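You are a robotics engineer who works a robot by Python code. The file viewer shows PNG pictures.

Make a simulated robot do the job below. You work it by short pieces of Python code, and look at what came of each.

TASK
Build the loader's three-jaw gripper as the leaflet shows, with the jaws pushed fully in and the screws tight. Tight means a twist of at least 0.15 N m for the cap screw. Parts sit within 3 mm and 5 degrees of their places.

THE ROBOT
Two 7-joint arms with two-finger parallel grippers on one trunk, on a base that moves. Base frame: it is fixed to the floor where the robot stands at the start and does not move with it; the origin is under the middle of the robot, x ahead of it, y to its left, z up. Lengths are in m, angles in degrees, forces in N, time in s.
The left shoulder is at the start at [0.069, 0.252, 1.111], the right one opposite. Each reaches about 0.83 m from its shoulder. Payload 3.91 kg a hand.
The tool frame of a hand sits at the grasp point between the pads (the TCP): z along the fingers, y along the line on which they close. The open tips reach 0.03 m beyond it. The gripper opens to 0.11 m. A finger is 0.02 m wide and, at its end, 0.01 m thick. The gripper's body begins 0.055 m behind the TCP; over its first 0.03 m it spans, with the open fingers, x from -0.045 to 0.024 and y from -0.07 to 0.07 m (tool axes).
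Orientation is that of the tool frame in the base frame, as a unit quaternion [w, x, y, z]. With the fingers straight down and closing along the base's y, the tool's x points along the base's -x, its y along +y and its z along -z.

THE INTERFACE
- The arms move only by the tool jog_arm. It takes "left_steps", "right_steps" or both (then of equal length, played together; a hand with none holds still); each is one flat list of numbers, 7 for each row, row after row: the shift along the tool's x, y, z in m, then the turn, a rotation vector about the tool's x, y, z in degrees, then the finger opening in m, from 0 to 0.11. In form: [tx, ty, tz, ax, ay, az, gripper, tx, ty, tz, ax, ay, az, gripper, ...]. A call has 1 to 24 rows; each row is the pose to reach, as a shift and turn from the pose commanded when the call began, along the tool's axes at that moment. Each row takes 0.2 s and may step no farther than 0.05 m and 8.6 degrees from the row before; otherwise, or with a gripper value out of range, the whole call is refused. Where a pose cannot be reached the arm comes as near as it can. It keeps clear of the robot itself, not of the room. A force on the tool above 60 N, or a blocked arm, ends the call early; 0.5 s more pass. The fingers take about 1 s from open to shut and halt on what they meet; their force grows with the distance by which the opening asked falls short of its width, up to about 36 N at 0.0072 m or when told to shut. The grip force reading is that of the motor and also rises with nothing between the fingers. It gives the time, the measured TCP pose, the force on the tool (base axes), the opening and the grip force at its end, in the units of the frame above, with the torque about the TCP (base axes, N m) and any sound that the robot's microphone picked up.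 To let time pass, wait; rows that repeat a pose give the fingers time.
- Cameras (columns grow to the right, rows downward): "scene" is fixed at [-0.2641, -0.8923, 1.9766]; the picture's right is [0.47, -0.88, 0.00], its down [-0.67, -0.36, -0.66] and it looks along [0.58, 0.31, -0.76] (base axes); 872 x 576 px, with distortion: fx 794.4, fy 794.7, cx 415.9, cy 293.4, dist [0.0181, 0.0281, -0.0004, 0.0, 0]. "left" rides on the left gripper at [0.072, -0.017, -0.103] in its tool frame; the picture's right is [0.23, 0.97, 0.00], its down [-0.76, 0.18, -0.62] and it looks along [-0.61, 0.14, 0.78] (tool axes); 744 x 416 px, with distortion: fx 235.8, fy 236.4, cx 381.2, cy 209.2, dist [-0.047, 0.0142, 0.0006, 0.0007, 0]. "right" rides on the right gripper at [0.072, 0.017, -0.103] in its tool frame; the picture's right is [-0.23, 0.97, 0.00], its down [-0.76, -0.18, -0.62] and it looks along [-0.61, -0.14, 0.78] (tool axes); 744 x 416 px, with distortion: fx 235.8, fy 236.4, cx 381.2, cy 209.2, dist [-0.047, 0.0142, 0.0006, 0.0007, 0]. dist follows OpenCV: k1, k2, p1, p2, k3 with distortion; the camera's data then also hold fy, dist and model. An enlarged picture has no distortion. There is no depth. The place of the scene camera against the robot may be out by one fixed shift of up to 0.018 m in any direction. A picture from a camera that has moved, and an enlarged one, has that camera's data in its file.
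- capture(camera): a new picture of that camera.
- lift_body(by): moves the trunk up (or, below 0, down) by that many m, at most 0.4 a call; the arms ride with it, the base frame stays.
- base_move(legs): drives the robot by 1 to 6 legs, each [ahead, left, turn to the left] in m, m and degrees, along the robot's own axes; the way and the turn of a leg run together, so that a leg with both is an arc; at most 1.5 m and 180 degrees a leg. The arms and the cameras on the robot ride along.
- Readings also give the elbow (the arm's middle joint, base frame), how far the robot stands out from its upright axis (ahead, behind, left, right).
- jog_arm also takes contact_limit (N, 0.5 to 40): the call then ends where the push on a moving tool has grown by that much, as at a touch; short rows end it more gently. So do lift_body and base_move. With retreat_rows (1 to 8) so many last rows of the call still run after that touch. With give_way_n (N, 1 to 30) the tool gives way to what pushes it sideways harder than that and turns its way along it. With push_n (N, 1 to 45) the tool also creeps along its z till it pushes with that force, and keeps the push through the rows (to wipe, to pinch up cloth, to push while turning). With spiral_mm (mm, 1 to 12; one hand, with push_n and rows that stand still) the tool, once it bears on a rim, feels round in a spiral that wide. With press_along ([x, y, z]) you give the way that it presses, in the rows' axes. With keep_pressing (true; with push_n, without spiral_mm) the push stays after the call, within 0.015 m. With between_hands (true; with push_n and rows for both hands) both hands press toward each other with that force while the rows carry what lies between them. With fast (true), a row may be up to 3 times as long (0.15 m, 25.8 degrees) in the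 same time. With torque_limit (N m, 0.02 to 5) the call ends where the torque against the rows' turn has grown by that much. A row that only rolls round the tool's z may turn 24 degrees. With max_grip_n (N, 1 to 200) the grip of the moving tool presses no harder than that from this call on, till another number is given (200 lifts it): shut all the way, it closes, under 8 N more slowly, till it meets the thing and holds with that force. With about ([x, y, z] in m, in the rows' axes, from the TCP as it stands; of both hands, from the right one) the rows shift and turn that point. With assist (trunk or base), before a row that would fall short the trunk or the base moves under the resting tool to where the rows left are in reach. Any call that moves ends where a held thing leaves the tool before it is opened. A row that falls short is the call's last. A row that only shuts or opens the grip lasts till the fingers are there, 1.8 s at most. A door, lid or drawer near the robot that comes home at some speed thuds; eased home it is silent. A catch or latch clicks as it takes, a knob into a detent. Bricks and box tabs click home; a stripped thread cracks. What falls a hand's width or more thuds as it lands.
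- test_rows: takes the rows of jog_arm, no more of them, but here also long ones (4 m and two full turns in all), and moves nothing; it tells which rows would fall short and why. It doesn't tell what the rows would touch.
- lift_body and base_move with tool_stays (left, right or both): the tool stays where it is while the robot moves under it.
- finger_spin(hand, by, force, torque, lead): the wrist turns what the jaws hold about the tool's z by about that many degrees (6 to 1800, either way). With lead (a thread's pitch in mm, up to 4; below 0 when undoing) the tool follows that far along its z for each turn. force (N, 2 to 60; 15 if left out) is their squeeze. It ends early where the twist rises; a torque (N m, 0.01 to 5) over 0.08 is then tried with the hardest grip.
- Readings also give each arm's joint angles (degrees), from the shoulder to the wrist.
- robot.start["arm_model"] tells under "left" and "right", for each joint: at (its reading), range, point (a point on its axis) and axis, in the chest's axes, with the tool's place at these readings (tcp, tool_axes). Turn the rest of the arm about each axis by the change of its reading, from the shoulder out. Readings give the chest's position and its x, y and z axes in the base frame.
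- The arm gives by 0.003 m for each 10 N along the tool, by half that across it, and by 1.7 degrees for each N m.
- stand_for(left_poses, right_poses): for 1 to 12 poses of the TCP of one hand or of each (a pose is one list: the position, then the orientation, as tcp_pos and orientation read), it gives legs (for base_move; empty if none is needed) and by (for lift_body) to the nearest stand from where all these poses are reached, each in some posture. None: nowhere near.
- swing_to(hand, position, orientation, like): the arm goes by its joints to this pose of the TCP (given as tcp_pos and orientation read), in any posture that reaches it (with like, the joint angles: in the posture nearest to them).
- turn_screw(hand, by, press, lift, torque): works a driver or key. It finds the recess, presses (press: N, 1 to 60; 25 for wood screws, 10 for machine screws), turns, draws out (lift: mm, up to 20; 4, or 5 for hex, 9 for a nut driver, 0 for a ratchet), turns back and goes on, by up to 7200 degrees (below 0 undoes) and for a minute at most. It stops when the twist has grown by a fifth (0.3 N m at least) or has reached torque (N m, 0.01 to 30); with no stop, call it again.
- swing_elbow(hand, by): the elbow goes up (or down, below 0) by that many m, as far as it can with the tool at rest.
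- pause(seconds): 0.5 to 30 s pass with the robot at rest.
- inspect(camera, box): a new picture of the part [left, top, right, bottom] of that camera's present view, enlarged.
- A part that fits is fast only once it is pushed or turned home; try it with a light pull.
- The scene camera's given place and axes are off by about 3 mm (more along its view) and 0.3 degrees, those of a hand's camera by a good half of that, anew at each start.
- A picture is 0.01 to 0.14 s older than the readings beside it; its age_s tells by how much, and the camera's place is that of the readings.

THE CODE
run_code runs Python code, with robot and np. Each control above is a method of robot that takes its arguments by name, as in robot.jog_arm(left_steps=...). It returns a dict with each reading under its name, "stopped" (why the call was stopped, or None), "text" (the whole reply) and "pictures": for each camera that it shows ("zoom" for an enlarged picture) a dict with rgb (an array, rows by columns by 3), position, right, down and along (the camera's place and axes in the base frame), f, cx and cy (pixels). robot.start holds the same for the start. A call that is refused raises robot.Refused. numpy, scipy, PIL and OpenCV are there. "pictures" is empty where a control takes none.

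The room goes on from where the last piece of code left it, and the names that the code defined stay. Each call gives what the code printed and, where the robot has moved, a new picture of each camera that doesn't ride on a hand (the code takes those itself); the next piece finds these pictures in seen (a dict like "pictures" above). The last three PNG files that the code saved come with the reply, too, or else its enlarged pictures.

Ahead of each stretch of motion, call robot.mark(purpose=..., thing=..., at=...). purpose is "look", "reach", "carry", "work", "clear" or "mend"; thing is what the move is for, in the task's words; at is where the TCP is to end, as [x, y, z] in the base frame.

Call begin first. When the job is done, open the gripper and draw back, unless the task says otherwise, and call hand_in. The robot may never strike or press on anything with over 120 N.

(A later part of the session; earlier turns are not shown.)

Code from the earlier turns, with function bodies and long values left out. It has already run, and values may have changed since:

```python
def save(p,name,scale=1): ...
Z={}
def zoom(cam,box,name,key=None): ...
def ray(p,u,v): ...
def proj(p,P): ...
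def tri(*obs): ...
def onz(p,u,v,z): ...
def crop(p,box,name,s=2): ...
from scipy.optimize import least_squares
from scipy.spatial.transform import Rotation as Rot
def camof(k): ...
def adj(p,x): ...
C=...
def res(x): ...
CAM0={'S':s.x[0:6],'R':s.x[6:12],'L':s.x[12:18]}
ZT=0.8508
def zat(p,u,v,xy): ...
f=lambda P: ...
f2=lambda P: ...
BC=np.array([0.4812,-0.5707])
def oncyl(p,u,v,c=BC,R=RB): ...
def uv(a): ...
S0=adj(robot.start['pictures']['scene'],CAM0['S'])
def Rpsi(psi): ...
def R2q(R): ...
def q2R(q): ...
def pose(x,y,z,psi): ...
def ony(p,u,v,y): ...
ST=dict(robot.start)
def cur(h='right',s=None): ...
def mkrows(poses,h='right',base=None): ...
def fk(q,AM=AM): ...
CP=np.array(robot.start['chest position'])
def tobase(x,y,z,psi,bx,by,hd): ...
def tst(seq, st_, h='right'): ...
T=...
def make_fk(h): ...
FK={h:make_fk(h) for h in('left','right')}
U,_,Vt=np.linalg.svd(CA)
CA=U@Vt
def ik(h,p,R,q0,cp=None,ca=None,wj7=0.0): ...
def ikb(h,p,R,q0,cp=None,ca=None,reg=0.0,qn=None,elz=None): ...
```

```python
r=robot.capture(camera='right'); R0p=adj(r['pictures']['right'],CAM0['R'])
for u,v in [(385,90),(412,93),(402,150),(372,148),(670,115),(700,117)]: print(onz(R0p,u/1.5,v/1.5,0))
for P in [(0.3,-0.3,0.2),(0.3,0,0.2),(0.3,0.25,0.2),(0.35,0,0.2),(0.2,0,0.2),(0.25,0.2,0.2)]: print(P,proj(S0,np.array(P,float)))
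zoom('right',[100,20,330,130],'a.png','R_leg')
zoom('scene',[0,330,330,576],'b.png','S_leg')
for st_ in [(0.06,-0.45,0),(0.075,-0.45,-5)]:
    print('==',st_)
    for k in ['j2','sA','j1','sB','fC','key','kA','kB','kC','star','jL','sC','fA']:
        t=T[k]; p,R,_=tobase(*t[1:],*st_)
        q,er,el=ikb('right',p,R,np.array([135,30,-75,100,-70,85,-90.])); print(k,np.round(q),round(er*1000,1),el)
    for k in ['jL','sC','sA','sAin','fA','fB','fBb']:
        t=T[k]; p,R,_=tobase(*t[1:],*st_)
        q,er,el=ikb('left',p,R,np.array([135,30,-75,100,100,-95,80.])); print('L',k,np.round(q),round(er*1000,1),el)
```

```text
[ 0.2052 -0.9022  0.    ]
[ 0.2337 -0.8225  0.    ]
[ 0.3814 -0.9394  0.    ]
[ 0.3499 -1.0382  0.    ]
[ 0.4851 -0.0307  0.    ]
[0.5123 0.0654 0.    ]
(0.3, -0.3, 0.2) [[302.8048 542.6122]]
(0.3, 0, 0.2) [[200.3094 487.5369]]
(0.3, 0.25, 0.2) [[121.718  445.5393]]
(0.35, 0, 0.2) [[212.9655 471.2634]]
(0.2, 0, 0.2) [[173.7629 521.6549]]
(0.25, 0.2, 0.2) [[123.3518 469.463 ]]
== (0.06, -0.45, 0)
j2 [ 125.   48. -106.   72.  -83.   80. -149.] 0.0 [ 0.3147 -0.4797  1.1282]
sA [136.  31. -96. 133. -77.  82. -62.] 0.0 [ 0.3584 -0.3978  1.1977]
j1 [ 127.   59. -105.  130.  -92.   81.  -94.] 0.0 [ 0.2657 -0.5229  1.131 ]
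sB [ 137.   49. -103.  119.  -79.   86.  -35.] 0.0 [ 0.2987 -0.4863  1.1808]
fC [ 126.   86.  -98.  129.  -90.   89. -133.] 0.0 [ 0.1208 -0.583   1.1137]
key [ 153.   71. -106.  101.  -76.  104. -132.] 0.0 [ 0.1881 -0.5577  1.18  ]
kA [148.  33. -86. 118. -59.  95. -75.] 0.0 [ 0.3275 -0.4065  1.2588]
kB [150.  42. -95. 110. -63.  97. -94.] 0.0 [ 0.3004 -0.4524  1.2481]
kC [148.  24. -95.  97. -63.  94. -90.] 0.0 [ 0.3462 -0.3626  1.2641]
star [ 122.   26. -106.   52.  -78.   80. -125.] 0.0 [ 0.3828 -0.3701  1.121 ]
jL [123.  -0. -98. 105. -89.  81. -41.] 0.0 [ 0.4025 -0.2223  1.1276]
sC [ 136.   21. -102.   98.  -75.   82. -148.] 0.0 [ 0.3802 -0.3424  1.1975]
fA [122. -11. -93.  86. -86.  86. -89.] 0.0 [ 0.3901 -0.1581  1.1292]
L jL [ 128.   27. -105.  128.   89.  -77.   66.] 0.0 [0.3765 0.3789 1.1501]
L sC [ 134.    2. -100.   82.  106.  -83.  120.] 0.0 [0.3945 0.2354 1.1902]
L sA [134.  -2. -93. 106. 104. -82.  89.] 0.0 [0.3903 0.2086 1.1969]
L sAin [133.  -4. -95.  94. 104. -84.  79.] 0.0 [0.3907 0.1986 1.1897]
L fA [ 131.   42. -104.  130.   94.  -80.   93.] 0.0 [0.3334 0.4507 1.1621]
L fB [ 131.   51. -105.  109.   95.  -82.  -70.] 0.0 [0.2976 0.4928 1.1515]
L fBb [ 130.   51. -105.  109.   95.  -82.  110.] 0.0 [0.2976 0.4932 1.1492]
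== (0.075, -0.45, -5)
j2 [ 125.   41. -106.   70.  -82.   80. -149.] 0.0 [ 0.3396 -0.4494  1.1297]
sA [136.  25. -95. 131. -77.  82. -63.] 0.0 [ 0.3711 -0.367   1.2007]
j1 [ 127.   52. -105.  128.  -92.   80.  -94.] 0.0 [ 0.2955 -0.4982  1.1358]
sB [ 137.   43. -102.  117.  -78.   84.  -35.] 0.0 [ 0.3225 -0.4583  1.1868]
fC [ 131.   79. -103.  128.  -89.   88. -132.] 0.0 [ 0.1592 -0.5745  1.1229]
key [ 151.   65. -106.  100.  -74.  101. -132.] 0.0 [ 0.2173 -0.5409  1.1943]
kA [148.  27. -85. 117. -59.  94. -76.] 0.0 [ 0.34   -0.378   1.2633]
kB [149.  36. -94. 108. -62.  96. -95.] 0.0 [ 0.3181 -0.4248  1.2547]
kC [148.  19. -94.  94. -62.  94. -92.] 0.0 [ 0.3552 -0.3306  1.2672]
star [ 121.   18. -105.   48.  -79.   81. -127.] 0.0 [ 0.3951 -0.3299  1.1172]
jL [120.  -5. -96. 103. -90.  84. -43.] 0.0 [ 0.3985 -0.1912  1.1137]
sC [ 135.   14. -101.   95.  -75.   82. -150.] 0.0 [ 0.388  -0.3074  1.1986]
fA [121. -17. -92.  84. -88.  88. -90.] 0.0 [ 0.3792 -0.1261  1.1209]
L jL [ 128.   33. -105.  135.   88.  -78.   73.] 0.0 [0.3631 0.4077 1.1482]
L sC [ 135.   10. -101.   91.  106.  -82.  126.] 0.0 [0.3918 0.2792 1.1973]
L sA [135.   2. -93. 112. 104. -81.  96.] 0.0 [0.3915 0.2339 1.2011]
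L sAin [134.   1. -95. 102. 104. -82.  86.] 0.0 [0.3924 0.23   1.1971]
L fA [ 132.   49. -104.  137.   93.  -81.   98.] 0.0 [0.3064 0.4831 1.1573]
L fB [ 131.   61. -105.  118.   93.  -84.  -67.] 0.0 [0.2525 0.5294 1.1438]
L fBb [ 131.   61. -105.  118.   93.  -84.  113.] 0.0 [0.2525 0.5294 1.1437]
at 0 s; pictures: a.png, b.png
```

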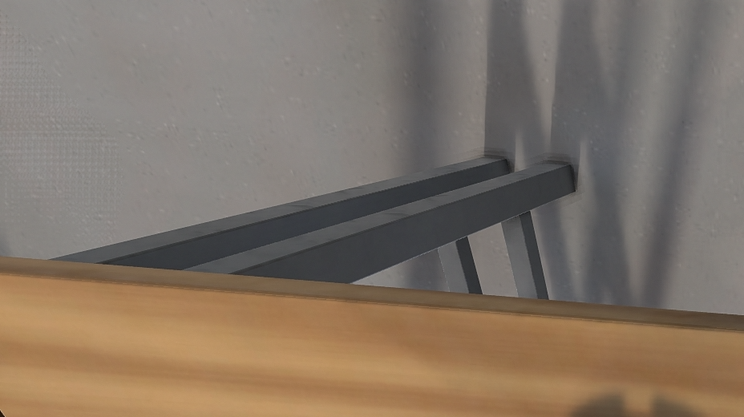

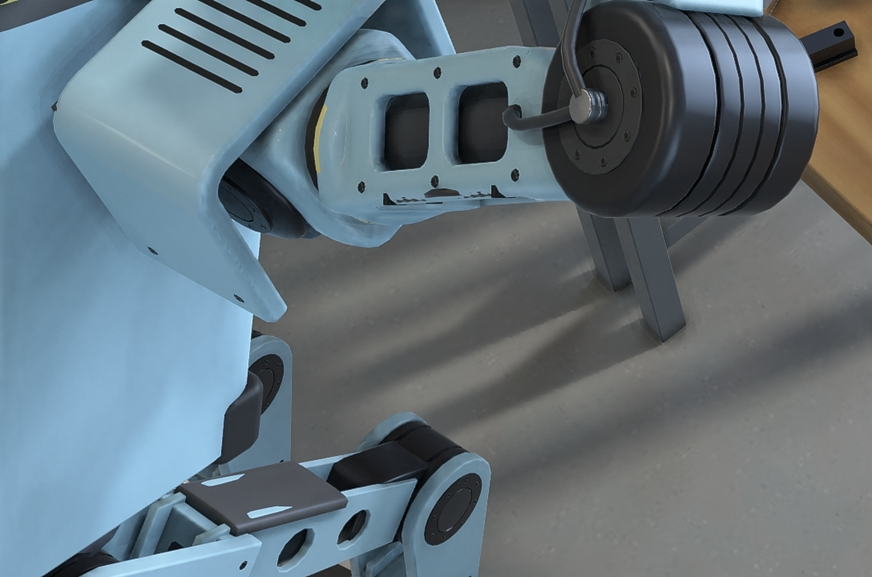

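```python
pL,RL=cur('left')
print(robot.test_rows(left_steps=mkrows([(pL+np.array([-0.055,0.44,0])*k/4,RL,0.11) for k in (1,2,3,4)],'left'))['text'])
st_=(0.055,-0.44,0)
q0=np.array(robot.start['right_joint angles'])
p,R,_=tobase(0.452,-0.697,0.16,-15.5,*st_)
q1,er,el=ikb('right',p,R,np.array([135,30,-75,100,-70,85,-90.])); print(q1,er,el)
for a in np.linspace(0,1,11):
    pp,RR,P,_=FK['right'][0](q0+(q1-q0)*a); print(round(a,1),CP+CA@pp+[0.055,-0.44,0],(CA@RR)[:,2],CP+CA@P[3]+[0.055,-0.44,0])
```

```text
left hand would fall short: row 4 (row 4: joint 1, 6 at its end (1 is at the shoulder); short by 0.062 m and 0.0 degrees; another posture of the arm reaches the last pose; with assist the robot looks for a place from which the rows are in reach)
[142.5676  60.1204 -99.5915 127.2282 -74.1244  91.7383 -98.1393] 9.85771692826632e-07 [ 0.2475 -0.5266  1.1833]
0.0 [ 0.3491 -0.7582  1.1897] [ 0.0006  0.0001 -1.    ] [ 0.1443 -0.9724  1.2931]
0.1 [ 0.3518 -0.7923  1.1736] [ 0.0326  0.0849 -0.9959] [ 0.12   -0.9922  1.2595]
0.2 [ 0.3566 -0.815   1.1506] [ 0.0548  0.1735 -0.9833] [ 0.1088 -1.0078  1.2215]
0.3 [ 0.3656 -0.824   1.1239] [ 0.0632  0.256  -0.9646] [ 0.1113 -1.0187  1.1835]
0.4 [ 0.379  -0.8192  1.0971] [ 0.0558  0.3223 -0.945 ] [ 0.1265 -1.0246  1.1499]
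0.5 [ 0.395  -0.8024  1.0735] [ 0.0342  0.3628 -0.9312] [ 0.1522 -1.0255  1.1249]
0.6 [ 0.411  -0.7772  1.0543] [ 0.0046  0.3692 -0.9293] [ 0.185  -1.0214  1.1112]
0.7 [ 0.4248 -0.7486  1.0394] [-0.0233  0.3361 -0.9415] [ 0.2205 -1.0129  1.1105]
0.8 [ 0.4356 -0.7222  1.0275] [-0.0383  0.2616 -0.9644] [ 0.2546 -1.0005  1.1232]
0.9 [ 0.4441 -0.7035  1.0178] [-0.0315  0.1475 -0.9886] [ 0.2831 -0.9848  1.1482]
1.0 [ 0.452  -0.697   1.0108] [ 0.  0. -1.] [ 0.3025 -0.9666  1.1833]
at 0 s; pictures: scene
```

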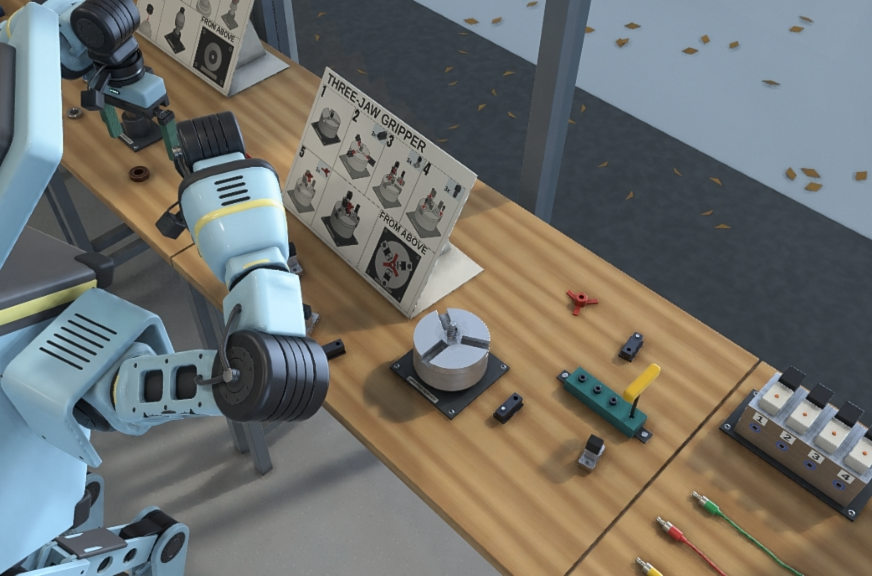

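```python
import time
LOG=[]
def upd(r):
    global ST
    ST={**ST,**{k:v for k,v in r.items() if k!='pictures'}}; LOG.append({k:v for k,v in r.items() if k!='pictures'}); return r
def psi_of(R): return np.degrees(np.arctan2(-R[1,0],-R[0,0]))
def show(h='right'):
    p,R=cur(h); tilt=np.degrees(Rot.from_matrix(R@Rpsi(psi_of(R)).T).as_rotvec())
    print(h,'t',ST['t'],'p',p,'psi %.2f'%psi_of(R),'tilt',np.round(tilt[:2],2),'F',ST[h+'_wrist_force'],'gap',ST[h+'_finger_gap'],'gf',ST[h+'_finger_force'],'q',ST[h+'_joint angles'],'stopped',ST['stopped'])
def path(wps,h='right',g0=None,step=0.04,rstep=8.0,roll=20.0,ease=True,base=None):
    """wps: list of (pos, psi (unwrapped vs. previous) or R, grip). Returns dense poses along a smooth path."""
    p,R=base or cur(h); g=ST[h+'_finger_gap'] if g0 is None else g0
    g=min(max(g,0),0.11); out=[]
    for (p1,o1,g1) in wps:
        p1=np.array(p1,float)
        if np.ndim(o1)==0: R1=Rpsi(o1)
        else: R1=o1
        rv=Rot.from_matrix(R.T@R1).as_rotvec(); ang=np.degrees(np.linalg.norm(rv))
        n=max(1,int(np.ceil(max(np.linalg.norm(p1-p)/step,ang/rstep)-1e-9)))
        for i in range(1,n+1):
            a=i/n; out.append((p+(p1-p)*a,R@Rot.from_rotvec(rv*a).as_matrix(),g+(g1-g)*a))
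        p,R,g=p1,R1,g1
    return out
def go(wps,h='right',g0=None,step=0.04,rstep=8.0,quiet=False,**kw):
    P=path(wps,h,g0,step,rstep)
    while P:
        n=len(P) if len(P)<=24 else int(np.ceil(len(P)/np.ceil(len(P)/24)))
        r=upd(robot.jog_arm(**{h+'_steps':mkrows(P[:n],h)},**kw)); P=P[n:]
        if r['stopped']: break
    if not quiet: show(h)
    return r
robot.mark(purpose='reach',thing='left hand toward the fingers on the left',at=[0.42,0.30,1.14])
r=go([((0.42,0.30,1.14),0,0.05)],'left',step=0.045)
robot.mark(purpose='reach',thing='stand in front of the gripper body',at=[0.348,-0.758,1.19])
r=upd(robot.base_move(legs=[[0.055,-0.44,-0.3]])); print(r['text'])
```

```text
left t 2.1 p [0.4165 0.2977 1.1395] psi -0.11 tilt [-0.34  0.11] F [-0.7, -0.3, 0.1] gap 0.0502 gf 0.1 q [143.7, 58.8, -80.7, 110.9, 114.6, -112.6, 58.1] stopped None
t: 6.7
left_tcp_pos: [0.4727, -0.1406, 1.1382]
left_orientation: [-0.001, 0.004, 1.0, -0.002]
left_wrist_force: [-1.0, 0.6, -0.1]
left_wrist_torque: [0.02, 0.0, 0.0]
left_finger_gap: 0.0502
left_finger_force: 0.0
left_joint angles: [143.7, 58.6, -80.7, 110.8, 114.5, -112.7, 58.2]
left_elbow: [0.3066, 0.0832, 1.1985]
right_tcp_pos: [0.3433, -0.7532, 1.1887]
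right_orientation: [0.0, 0.004, 1.0, 0.0]
right_wrist_force: [-0.5, 0.6, -0.6]
right_wrist_torque: [0.0, 0.0, 0.0]
right_finger_gap: 0.11
right_finger_force: 0.1
right_joint angles: [30.2, 119.6, 40.7, 123.6, -41.3, 102.2, -129.9]
right_elbow: [0.1369, -0.9666, 1.2906]
trunk travel left (down, up): [-0.374, 0.14]
robot x, y, heading: [0.0555, -0.4333, -0.5]
stands out: [0.468, 0.3, 0.591, 0.611]
chest position: [0.1046, -0.4344, 1.1197]
chest axes: [[0.8745, -0.0067, -0.485], [0.0078, 1.0, 0.0003], [0.4849, -0.0041, 0.8745]]
at 7 s; pictures: scene
```

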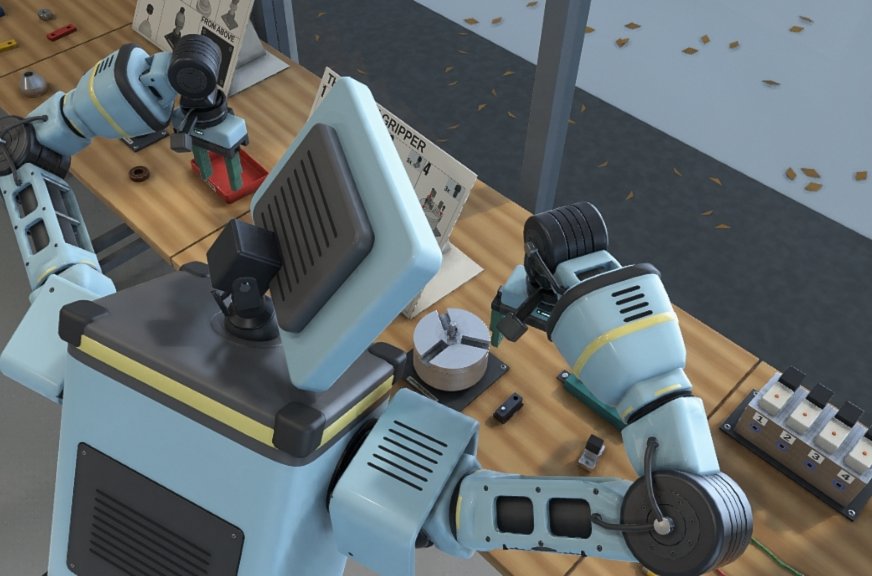

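```python
def cap(h,key,name=None,s=1.5):
    r=robot.capture(camera=h); p=r['pictures'][h]; p['tcp']=cur(h) if h!='scene' else None; Z[key]=p
    if name: save(p,name,s)
    return p
def zoomP(h,P,size,name,key,ref=None):
    """enlarge around world point P; size = width of the box in px of the plain picture"""
    ref=ref or robot.capture(camera=h)['pictures'][h]
    if h=='scene': ref=adj(ref,CAM0['S'])
    u,v=proj(ref,np.array(P,float))[0]; H,W=ref['rgb'].shape[:2]; w=size; hh=size*H/W
    l=min(max(u-w/2,0),W-w); t=min(max(v-hh/2,0),H-hh)
    z=zoom(h,[l,t,l+w,t+hh],name,key); z['tcp']=cur(h) if h!='scene' else None; z['h']=h
    return z
p=cap('right','R1','a.png')
zoomP('right',[0.45,-0.695,0.87],100,'b.png','R1_j1',p)
zoomP('right',[*BC,0.94],150,'c.png','R1_body',p)
```

```text
at 7 s; pictures: a.png, b.png, c.png
```

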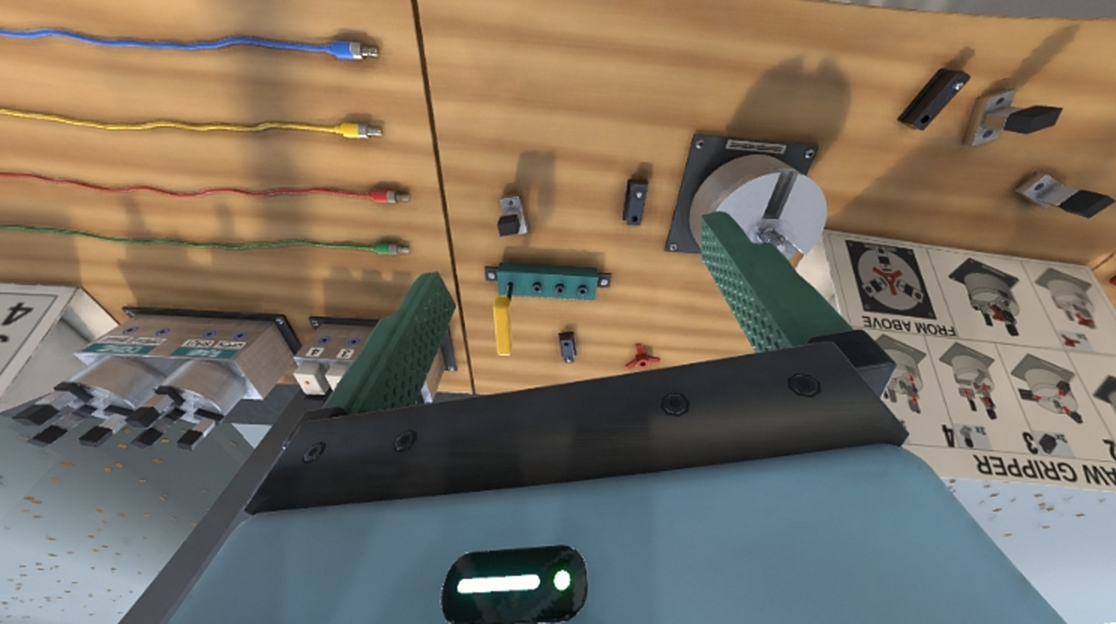

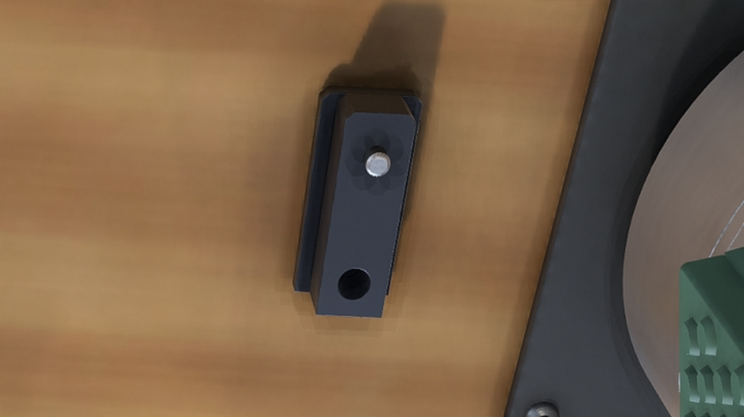

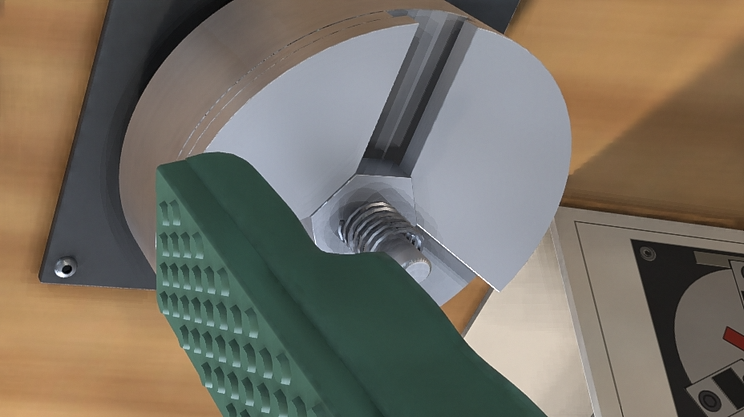

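```python
zoomP('right',[0.53,-0.83,0.90],130,'a.png','R1_rack',p)
zoomP('right',[0.70,-0.78,0.86],110,'b.png','R1_j2',p)
zoom('right',[440,75,560,143],'c.png','R1_plate'); Z['R1_plate']['tcp']=cur()
print(onz(Z['R1_j1'],354,284,0.8708),onz(Z['R1_j1'],377.5,164.5,0.876))
```

```text
[ 0.4686 -0.7015  0.8708] [ 0.4367 -0.6925  0.876 ]
at 7 s; pictures: a.png, b.png, c.png
```

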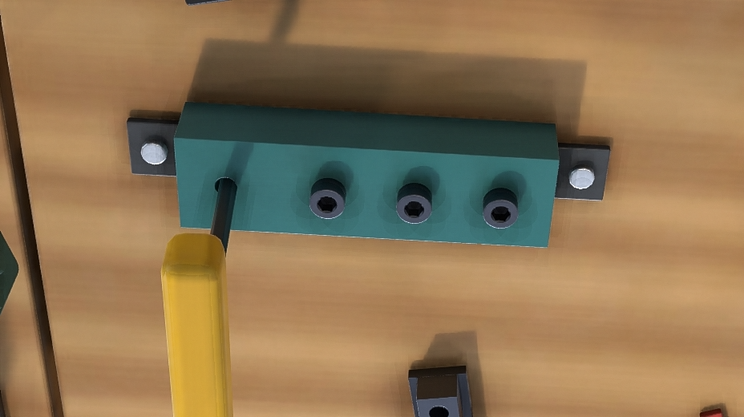

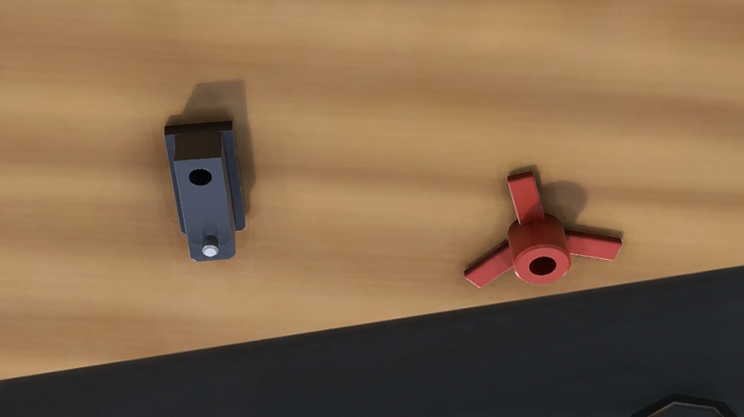

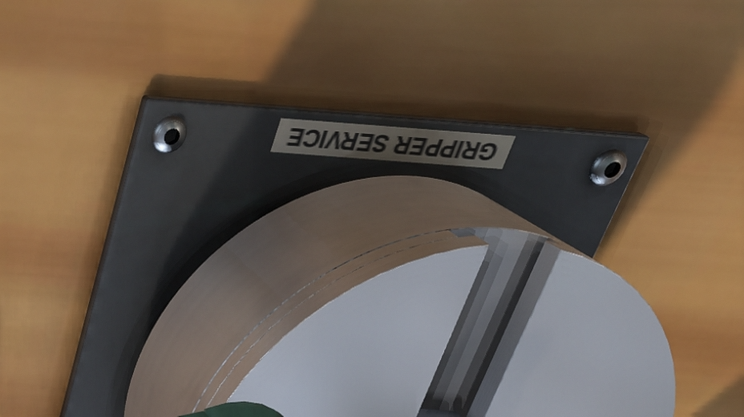

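```python
def chest():
    ca=np.array(ST['chest axes']).T; U,_,Vt=np.linalg.svd(ca); return np.array(ST['chest position']),U@Vt
tp=np.array([0.466,-0.70,ZT+0.185])
q1,er,el=ikb('right',tp,Rpsi(-15.5),np.array([135,30,-75,100,-70,85,-90.]),*chest()); print(q1,er,el)
robot.mark(purpose='reach',thing='first base jaw',at=list(tp))
r=upd(robot.swing_to(hand='right',position=[float(v) for v in tp],orientation=[float(v) for v in R2q(Rpsi(-15.5))],like=[float(v) for v in q1])); show()
p=cap('right','R2','a.png')
zoomP('right',[0.45,-0.695,0.87],110,'b.png','R2_j1',p)
zoomP('right',[0.535,-0.825,0.88],160,'c.png','R2_rack',p)
```

```text
[ 145.3654   58.6751  -99.2993  121.6581  -71.487    94.2704 -102.3925] 1.520025079988566e-06 [ 0.2978 -0.9569  1.1934]
right t 11.6 p [ 0.4668 -0.7008  1.0338] psi -15.51 tilt [0.05 0.34] F [-0.6, -0.1, -0.4] gap 0.11 gf 0.0 q [139.6, 59.1, -93.0, 121.5, -72.8, 97.0, -101.7] stopped None
at 12 s; pictures: scene, a.png, b.png, c.png
```

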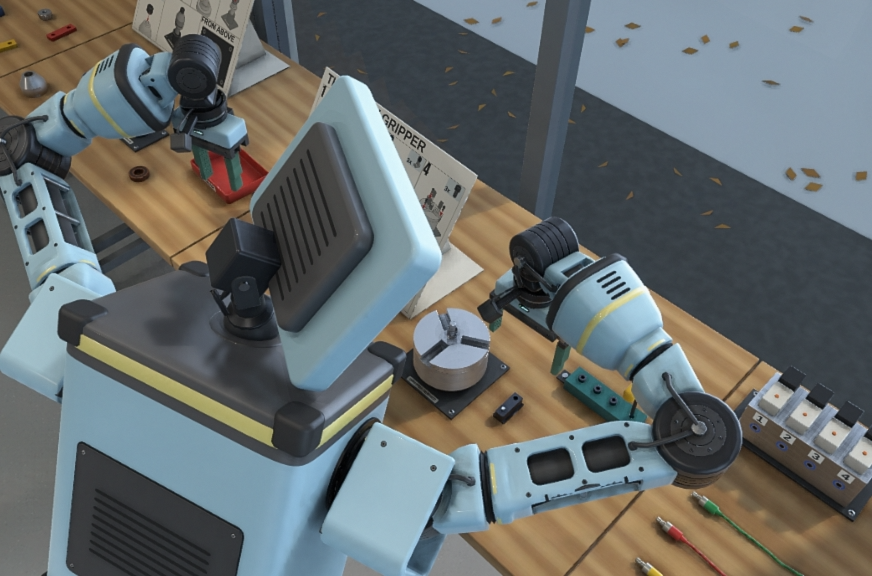

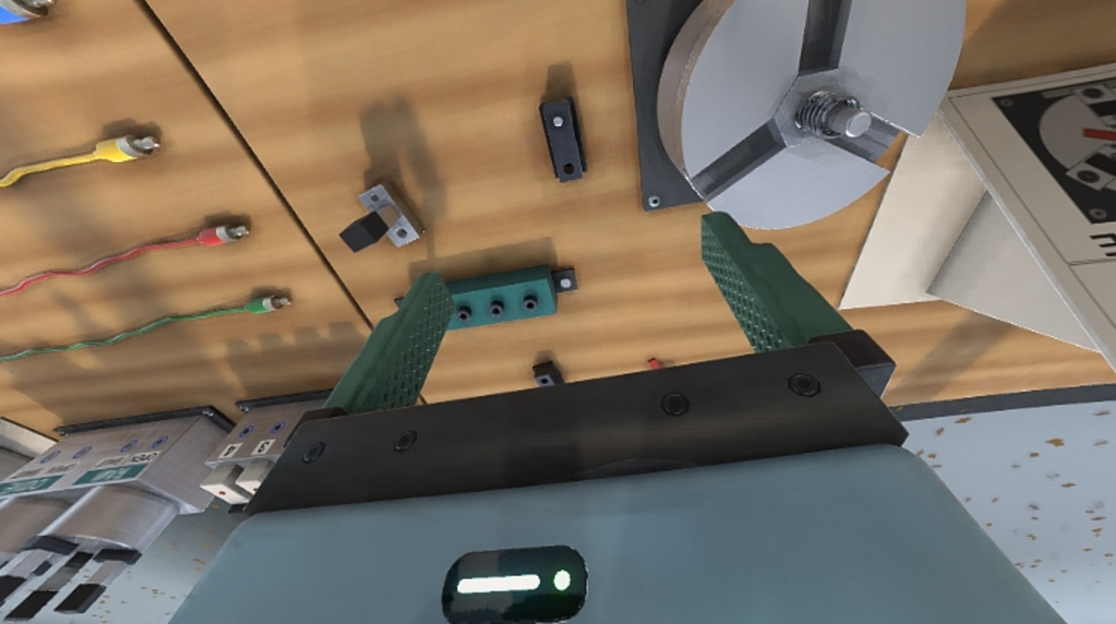

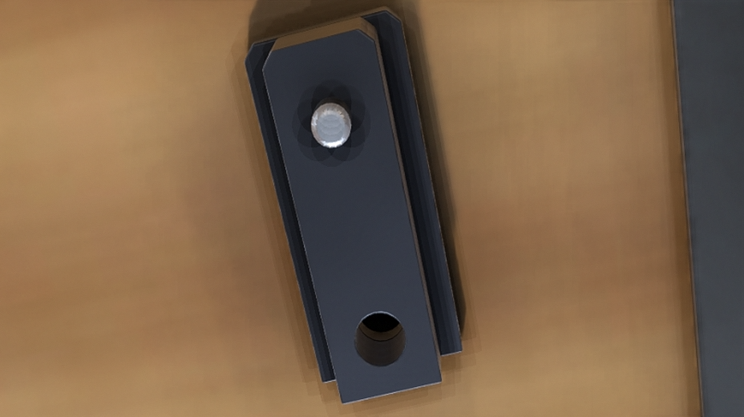

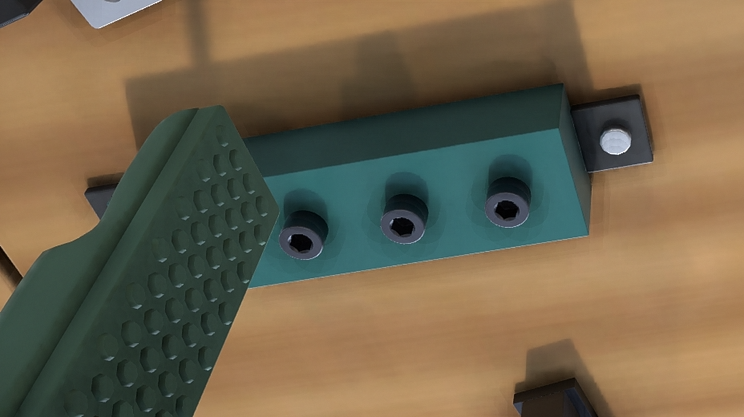

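```python
zoom('right',[450,50,620,150],'a.png','R2_body'); Z['R2_body']['tcp']=cur()
zoom('right',[420,90,520,150],'b.png','R2_slotB'); Z['R2_slotB']['tcp']=cur()
zoom('right',[205,115,315,175],'c.png','R2_fC'); Z['R2_fC']['tcp']=cur()
```

```text
at 12 s; pictures: a.png, b.png, c.png
```

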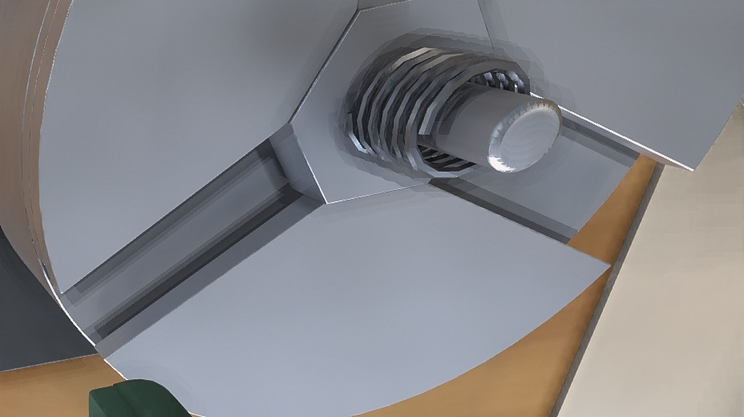

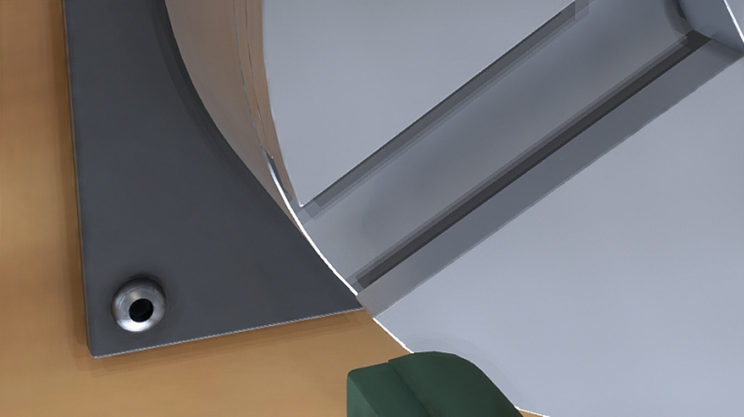

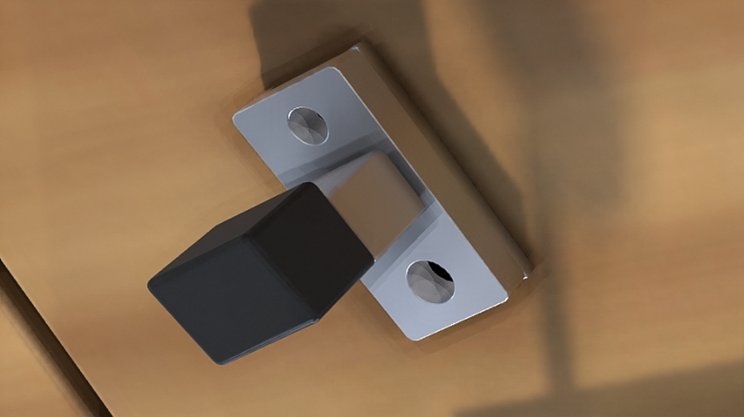

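```python
def add(n,*obs): C.setdefault(n,[]).extend(obs)
add('C+',('S_body',338,122),('R2_body',693,170),('R1_body',498,291),('L_slot',326,231),('R_slot',505,313))
add('C-',('S_body',399,110),('R2_body',611,265),('L_slot',261,315),('R_slot',483,346))
add('B+',('S_body',661,308),('R2_body',104.5,358.5),('R2_slotB',373,318))
add('B-',('S_body',646,360),('R2_body',62,293),('R2_slotB',301,206))
add('A+',('S_body',295,432),('R1_body',418,24))
add('A-',('S_body',247,392.5),('R1_body',477,28))
add('hA+',('S_body',416,334),('R2_body',358.5,11),('R1_body',356,175))
add('hA-',('S_body',369,297),('R1_body',411,178))
add('hB-',('S_body',480,321),('R2_body',290,123),('R1_body',312,217))
add('hB+',('S_body',494,272),('R2_body',327,204))
add('pintop',('S_body',437,201),('R2_body',531,138),('R1_body',418,271))
add('psFR',('S_body',741,458),('R2_slotB',141,311),('R1_body',66,270))
add('psNR',('R1_plate',172,136)); add('psNL',('R1_plate',613,170)); add('psFL',('R_slot',585,244))
add('j1_hole',('R1_j1',354,284),('R2_j1',380,338.5)); add('j1_pin',('R1_j1',377.5,164.5),('R2_j1',331,125))
add('j1_c1',('R1_j1',316,314),('R2_j1',342,403)); add('j1_c2',('R1_j1',382,317),('R2_j1',441.5,381))
add('s1',('R1_rack',501,213),('R2_rack',507,209.5)); add('s2',('R1_rack',414,208),('R2_rack',402,226)); add('s3',('R1_rack',327,204),('R2_rack',301,241.5))
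add('rk1',('R1_rack',176,137)); add('rk2',('R1_rack',558,159),('R2_rack',559,128)); add('rk1b',('R1_rack',186,102)); add('rk2b',('R1_rack',556,124),('R2_rack',562,84))
add('fC_small',('R2_fC',308,125.5)); add('fC_big',('R2_fC',431,282),('R_j1',180,217))
add('j2_hole',('R1_j2',200,177),('star',501.5,399.5)); add('j2_pin',('R1_j2',210,251),('star',551.5,320)); add('star',('R1_j2',542,265.5),('star',229,97))
add('jL_pin',('R_jL',217.5,157.5))
del C['jL_pin']
def viewof(k):
    v=k.split('_')[0]
    return v if v[0] in 'RL' else 'S'
def camadj(p,xc,xv=None):
    """xc: mount error in the camera's own axes; xv: per-view error in the camera's axes"""
    q=dict(p); M=np.array([p['right'],p['down'],p['along']]).T; U,_,Vt=np.linalg.svd(M); M=U@Vt
    x=np.array(xc)+(0 if xv is None else xv)
    q['position']=np.array(p['position'])+M@x[:3]; M=M@Rot.from_rotvec(x[3:6]).as_matrix(); q['right'],q['down'],q['along']=M.T
    return q
GROUPS=[['jL_hole','jL_c1','jL_c2','j1_hole','j1_c1','j1_c2','j2_hole'],['psNL','psFL','psNR','psFR'],['fA_small','fB_big','fC_small','fC_big'],['s1','s2','s3'],['rk1','rk2'],['rk1b','rk2b'],['C+','C-','B+','B-','A+','A-','hA+','hA-','hB-','hB+'],['j1_pin','j2_pin']]
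from scipy.sparse import lil_matrix
def BA(sv=0.0003,sr=0.04,verbose=True):
    global CAM,VIEW,PT
    names=[n for n in C if len(C[n])>=2]; views=sorted({viewof(k) for n in names for k,_,_ in C[n]}-{'S'})
    X0=np.array([PT[n] if n in PT else tri(*[(Z[k],u,v) for k,u,v in C[n]])[0] for n in names])
    byk={}
    for i,n in enumerate(names):
        for k,u,v in C[n]: byk.setdefault(k,[]).append((i,u,v))
    byk={k:np.array(v) for k,v in byk.items()}; nv=len(views)
    def res(x,detail=False):
        cam={'S':x[0:6],'R':x[6:12],'L':x[12:18]}; V=x[18:18+6*nv].reshape(-1,6); X=x[18+6*nv:].reshape(-1,3); r=[]
        for k,o in byk.items():
            vw=viewof(k); q=camadj(Z[k],cam[vw[0]],None if vw=='S' else V[views.index(vw)])
            d=proj(q,X[o[:,0].astype(int)])-o[:,1:]; sg=max(0.8,Z[k]['f']/2500 if vw!='S' else 0.8); r.append(d.ravel()/sg)
            if detail:
                for i,dd in zip(o[:,0],d):
                    if np.linalg.norm(dd)/sg>2.5: print('big residual',k,names[int(i)],dd)
        r.append(x[0:3]/0.010); r.append(x[3:6]/np.radians(0.2))
        for o in (6,12): r.append(x[o:o+3]/0.0015); r.append(x[o+3:o+6]/np.radians(0.15))
        r.append((V[:,:3]/sv).ravel()); r.append((V[:,3:]/np.radians(sr)).ravel())
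        for grp in GROUPS:
            zz=np.array([X[names.index(n),2] for n in grp if n in names]); r.append((zz-zz.mean())/0.00015)
        return np.concatenate(r)
    s=least_squares(res,np.r_[CAM['S'],CAM['R'],CAM['L'],np.zeros(6*nv),X0.ravel()],x_scale=0.001,max_nfev=15)
    res(s.x,True); cov=np.linalg.inv(s.jac.T@s.jac); sd=np.sqrt(np.diag(cov))
    CAM={'S':s.x[0:6],'R':s.x[6:12],'L':s.x[12:18]}; VIEW=dict(zip(views,s.x[18:18+6*nv].reshape(-1,6))); PT=dict(zip(names,s.x[18+6*nv:].reshape(-1,3)))
    sc=np.array([1000,1000,1000,57.3,57.3,57.3]); print('cost',s.cost,len(s.fun)-len(s.x))
    for i,c in enumerate('SRL'): print(c,np.round(CAM[c]*sc,2),'sd',np.round(sd[6*i:6*i+6]*sc,2))
    if verbose:
        for v in views: print(v,np.round(VIEW[v]*sc,2))
        for n,d in zip(names,sd[18+6*nv:].reshape(-1,3)): print(n,PT[n],np.round(d*1000,2))
PT={}; CAM={c:np.zeros(6) for c in 'SRL'}
BA()
def Q(k):
    vw=viewof(k); return camadj(Z[k],CAM[vw[0]],VIEW.get(vw))
```

```text
big residual S_body pintop [-1.4085 -1.5938]
big residual R1_body pintop [-1.7184  1.7157]
cost 65.67389881377711 150
S [ -1.04  -5.44 -17.54  -0.01   0.49   0.09] sd [2.02 2.15 1.47 0.08 0.08 0.06]
R [ 0.27 -1.99  0.5   0.13  0.05 -0.08] sd [0.99 1.11 1.1  0.07 0.05 0.06]
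L [-1.61 -0.26 -1.74  0.06 -0.02 -0.02] sd [1.11 1.19 1.17 0.12 0.1  0.08]
L [-0.06 -0.01 -0.07  0.   -0.   -0.  ]
R [ 0.13 -0.01  0.13 -0.01  0.04 -0.01]
R1 [-0.35  0.15  0.12  0.03 -0.05  0.04]
R2 [ 0.24 -0.21 -0.23 -0.01  0.02 -0.04]
psNL [ 0.4369 -0.4885  0.8597] [1.14 1.01 1.29]
psFL [ 0.5623 -0.5273  0.8597] [1.26 1.06 1.3 ]
psNR [ 0.3973 -0.6145  0.8596] [1.11 0.99 1.3 ]
jL_hole [ 0.4221 -0.3781  0.8706] [1.12 1.01 1.26]
jL_c1 [ 0.4248 -0.3901  0.8705] [1.12 1.01 1.26]
jL_c2 [ 0.4344 -0.3757  0.8703] [1.13 1.01 1.26]
fA_small [ 0.4239 -0.3023  0.8647] [1.13 1.02 1.3 ]
fB_big [ 0.539  -0.2088  0.8648] [1.25 1.09 1.31]
j1_hole [ 0.4654 -0.7012  0.8705] [1.1  1.   1.26]
j1_pin [ 0.4337 -0.6922  0.8757] [1.09 0.99 1.28]
j1_c1 [ 0.4714 -0.712   0.8705] [1.11 1.   1.26]
j1_c2 [ 0.4763 -0.6955  0.8704] [1.11 1.   1.26]
fC_small [ 0.4118 -0.8476  0.8647] [1.1  1.03 1.29]
s1 [ 0.549  -0.7866  0.8841] [1.16 1.03 1.3 ]
s2 [ 0.5393 -0.8173  0.8841] [1.16 1.04 1.3 ]
s3 [ 0.5298 -0.8478  0.8841] [1.16 1.05 1.3 ]
rk1 [ 0.4943 -0.8948  0.876 ] [1.15 1.06 1.3 ]
rk2 [ 0.5362 -0.762   0.8759] [1.15 1.03 1.3 ]
rk1b [ 0.495  -0.8953  0.8502] [1.16 1.06 1.32]
rk2b [ 0.5365 -0.7621  0.8503] [1.16 1.03 1.32]
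C+ [ 0.5208 -0.5216  0.9401] [1.12 1.02 1.23]
C- [ 0.5331 -0.5352  0.9404] [1.13 1.02 1.23]
B+ [ 0.5031 -0.6311  0.9403] [1.11 1.   1.24]
B- [ 0.4851 -0.6351  0.9402] [1.1  1.   1.24]
A+ [ 0.4176 -0.5611  0.9402] [1.09 1.   1.24]
A- [ 0.4231 -0.5435  0.9402] [1.09 1.   1.24]
hA+ [ 0.4629 -0.5751  0.9403] [1.09 1.   1.24]
hA- [ 0.4685 -0.5576  0.9403] [1.11 1.01 1.24]
hB- [ 0.4753 -0.5885  0.9403] [1.1  1.   1.24]
hB+ [ 0.4932 -0.5845  0.9402] [1.11 1.01 1.24]
pintop [ 0.4807 -0.5708  0.9777] [1.16 1.09 1.41]
psFR [ 0.5236 -0.6542  0.8597] [1.17 1.01 1.3 ]
fC_big [ 0.4447 -0.8506  0.8647] [1.11 1.06 1.31]
j2_hole [ 0.6539 -0.8368  0.8705] [1.31 1.08 1.26]
j2_pin [ 0.6867 -0.8411  0.8757] [1.37 1.1  1.3 ]
star [ 0.7312 -0.7206  0.8693] [2.68 1.12 2.76]
at 12 s; pictures: none, as the robot has not moved
```

```python
def heading(v): return np.degrees(np.arctan2(v[1],v[0]))
ZT=0.8503
d=PT['j1_pin']-PT['j1_hole']; nose=heading(d); print(nose)
g1=PT['j1_hole'][:2]+0.002*uv(nose); psi1=nose-180
robot.mark(purpose='reach',thing='first base jaw',at=[*g1,ZT+0.040])
go([((*g1,ZT+0.125),psi1,0.04),((*g1,ZT+0.068),psi1,0.034)],step=0.025)
p=cap('right','R3','a.png')
zoomP('right',[0.455,-0.698,0.885],170,'b.png','R3_j1',p)
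zoomP('right',[0.45,-0.697,0.87],125,'c.png','R3_j1b',p)
```

```text
164.04762931101126
right t 13.2 p [ 0.4626 -0.699   0.9187] psi -16.10 tilt [-0.15 -0.21] F [-0.8, 0.2, -0.1] gap 0.0343 gf 0.0 q [127.1, 60.7, -100.9, 126.5, -89.0, 84.7, -99.0] stopped None
at 13 s; pictures: scene, a.png, b.png, c.png
```

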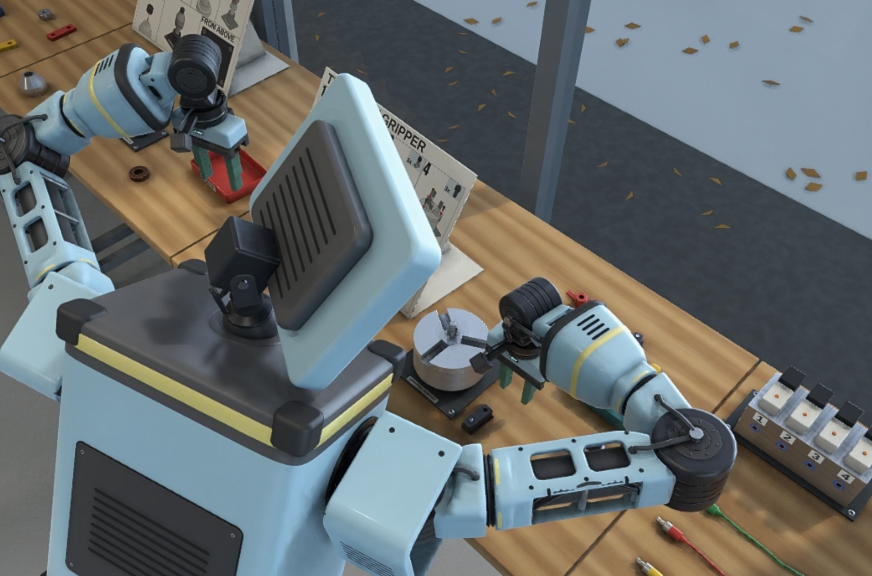

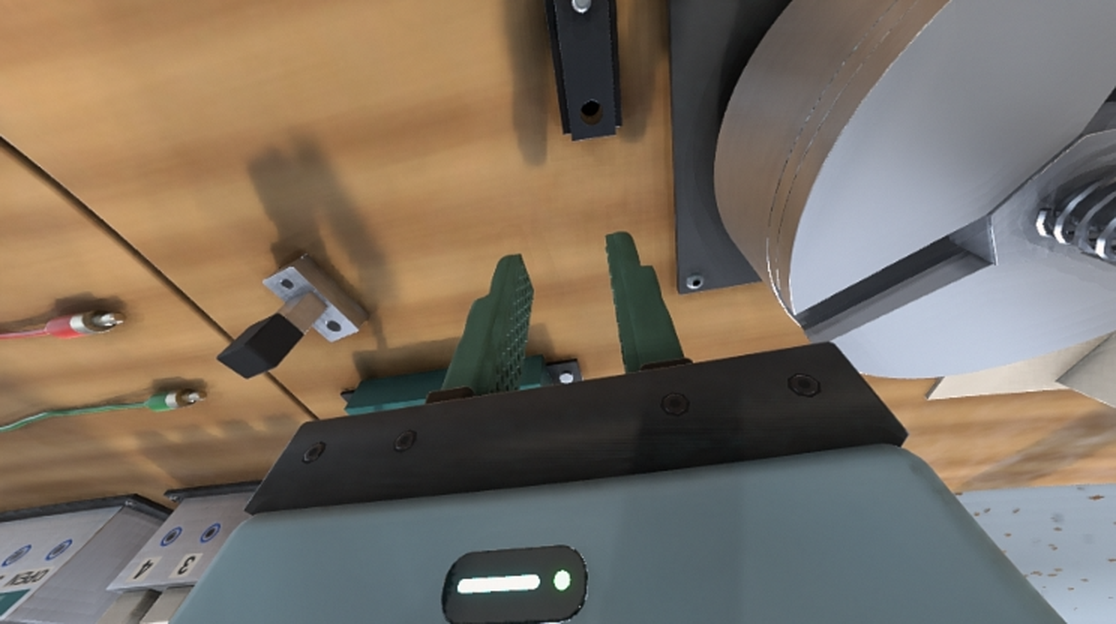

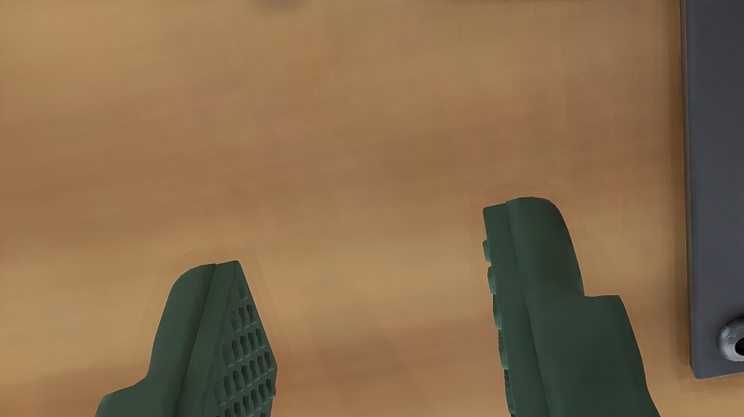

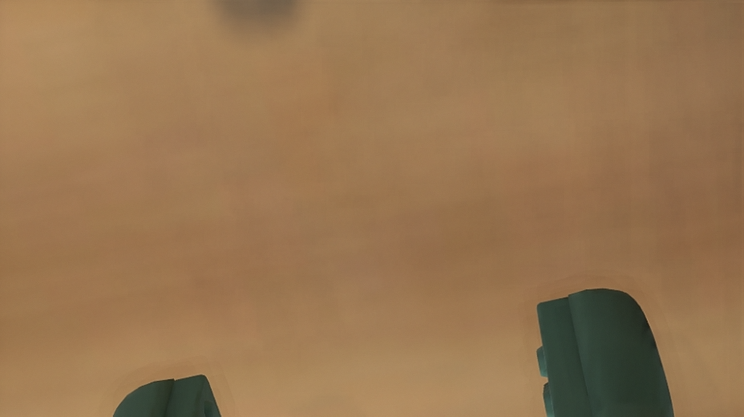

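```python
print(LOG[-1]['text'])
zoom('right',[340,0,450,100],'a.png','R3_j1'); Z['R3_j1']['tcp']=cur()
zoom('scene',[410,365,555,461],'b.png','S_j1b')
zoom('scene',[380,270,700,490],'c.png','S_all')
```

```text
t: 13.2
left_tcp_pos: [0.4728, -0.1404, 1.138]
left_orientation: [-0.001, 0.004, 1.0, -0.002]
left_wrist_force: [0.3, 0.8, -0.8]
left_wrist_torque: [0.02, -0.02, 0.0]
left_finger_gap: 0.0502
left_finger_force: 0.1
left_joint angles: [142.3, 58.8, -80.3, 111.2, 113.9, -112.4, 58.3]
left_elbow: [0.306, 0.086, 1.2002]
right_tcp_pos: [0.4626, -0.699, 0.9187]
right_orientation: [0.002, 0.14, 0.99, -0.001]
right_wrist_force: [-0.8, 0.2, -0.1]
right_wrist_torque: [-0.01, 0.04, -0.04]
right_finger_gap: 0.0343
right_finger_force: 0.0
right_joint angles: [127.1, 60.7, -100.9, 126.5, -89.0, 84.7, -99.0]
right_elbow: [0.303, -0.9626, 1.1379]
right joints allow a turn about the tool's z of: [270.0, -70.0]
trunk travel left (down, up): [-0.374, 0.14]
robot x, y, heading: [0.0556, -0.4334, -0.5]
stands out: [0.468, 0.298, 0.592, 0.595]
chest position: [0.1027, -0.4341, 1.1238]
chest axes: [[0.8778, -0.0068, -0.4791], [0.0078, 1.0, 0.0001], [0.4791, -0.0038, 0.8778]]
at 13 s; pictures: a.png, b.png, c.png
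```

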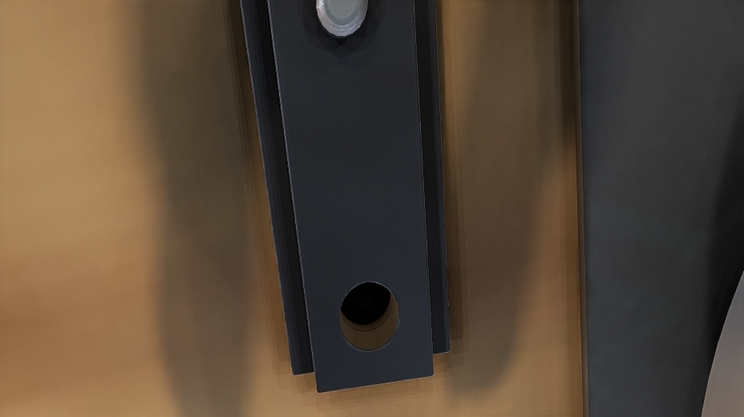

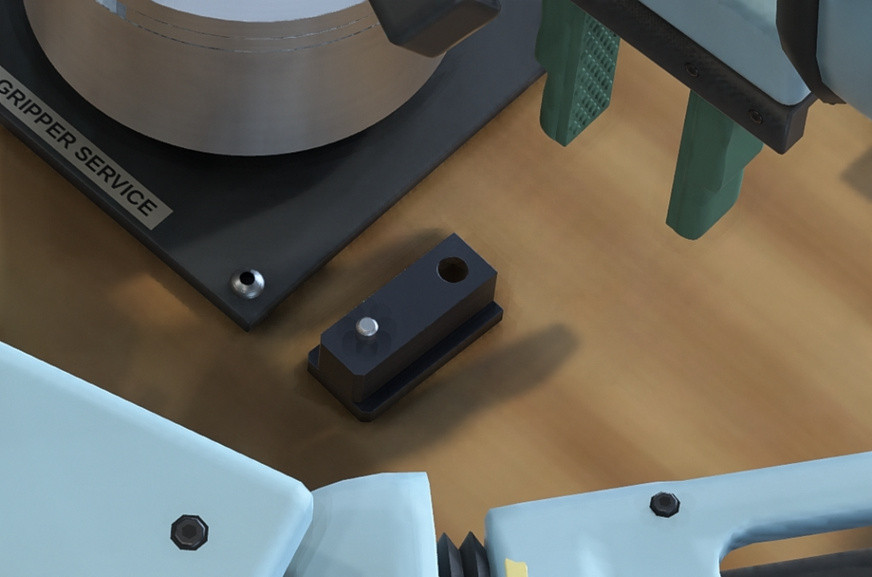

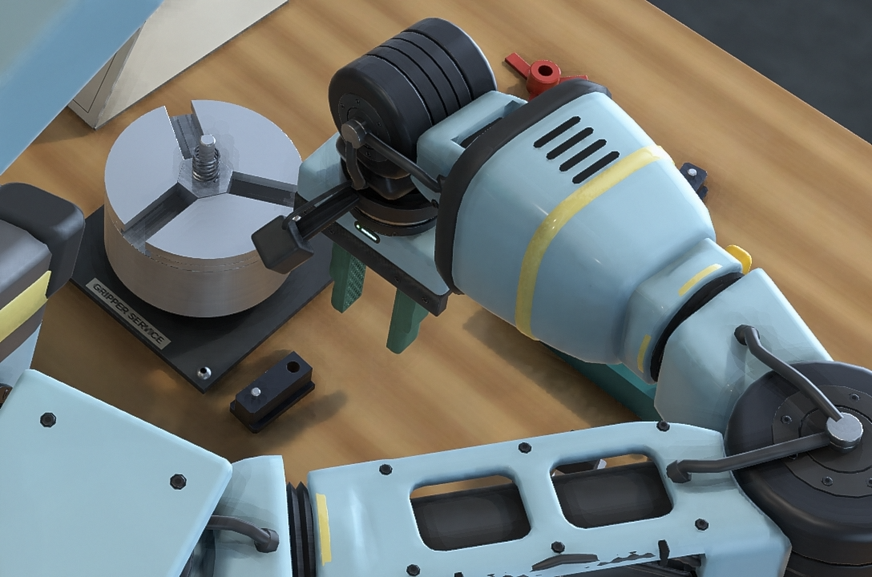

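```python
add('j1n_hole',('R3_j1',370,316),('S_j1b',452.5,269.5)); add('j1n_pin',('R3_j1',342.5,5),('S_j1b',367.5,326))
add('j1n_c1',('R3_j1',317,393),('S_j1b',497,272)); add('j1n_c2',('R3_j1',433,375),('S_j1b',454,233))
del C['j1n_pin']
add('psNR',('S_j1b',247,278))
GROUPS[0]+=['j1n_hole','j1n_c1','j1n_c2']
zoom('right',[300,140,450,250],'a.png','R3_tips'); Z['R3_tips']['tcp']=cur()
zoom('right',[430,150,560,235],'b.png','R3_slotB'); Z['R3_slotB']['tcp']=cur()
zoom('right',[170,155,260,235],'c.png','R3_fC'); Z['R3_fC']['tcp']=cur()
print([Z['R3_tips'][q] for q in('f','cx','cy')])
```

```text
[887.9, 395.9, 262.7]
at 13 s; pictures: a.png, b.png, c.png
```

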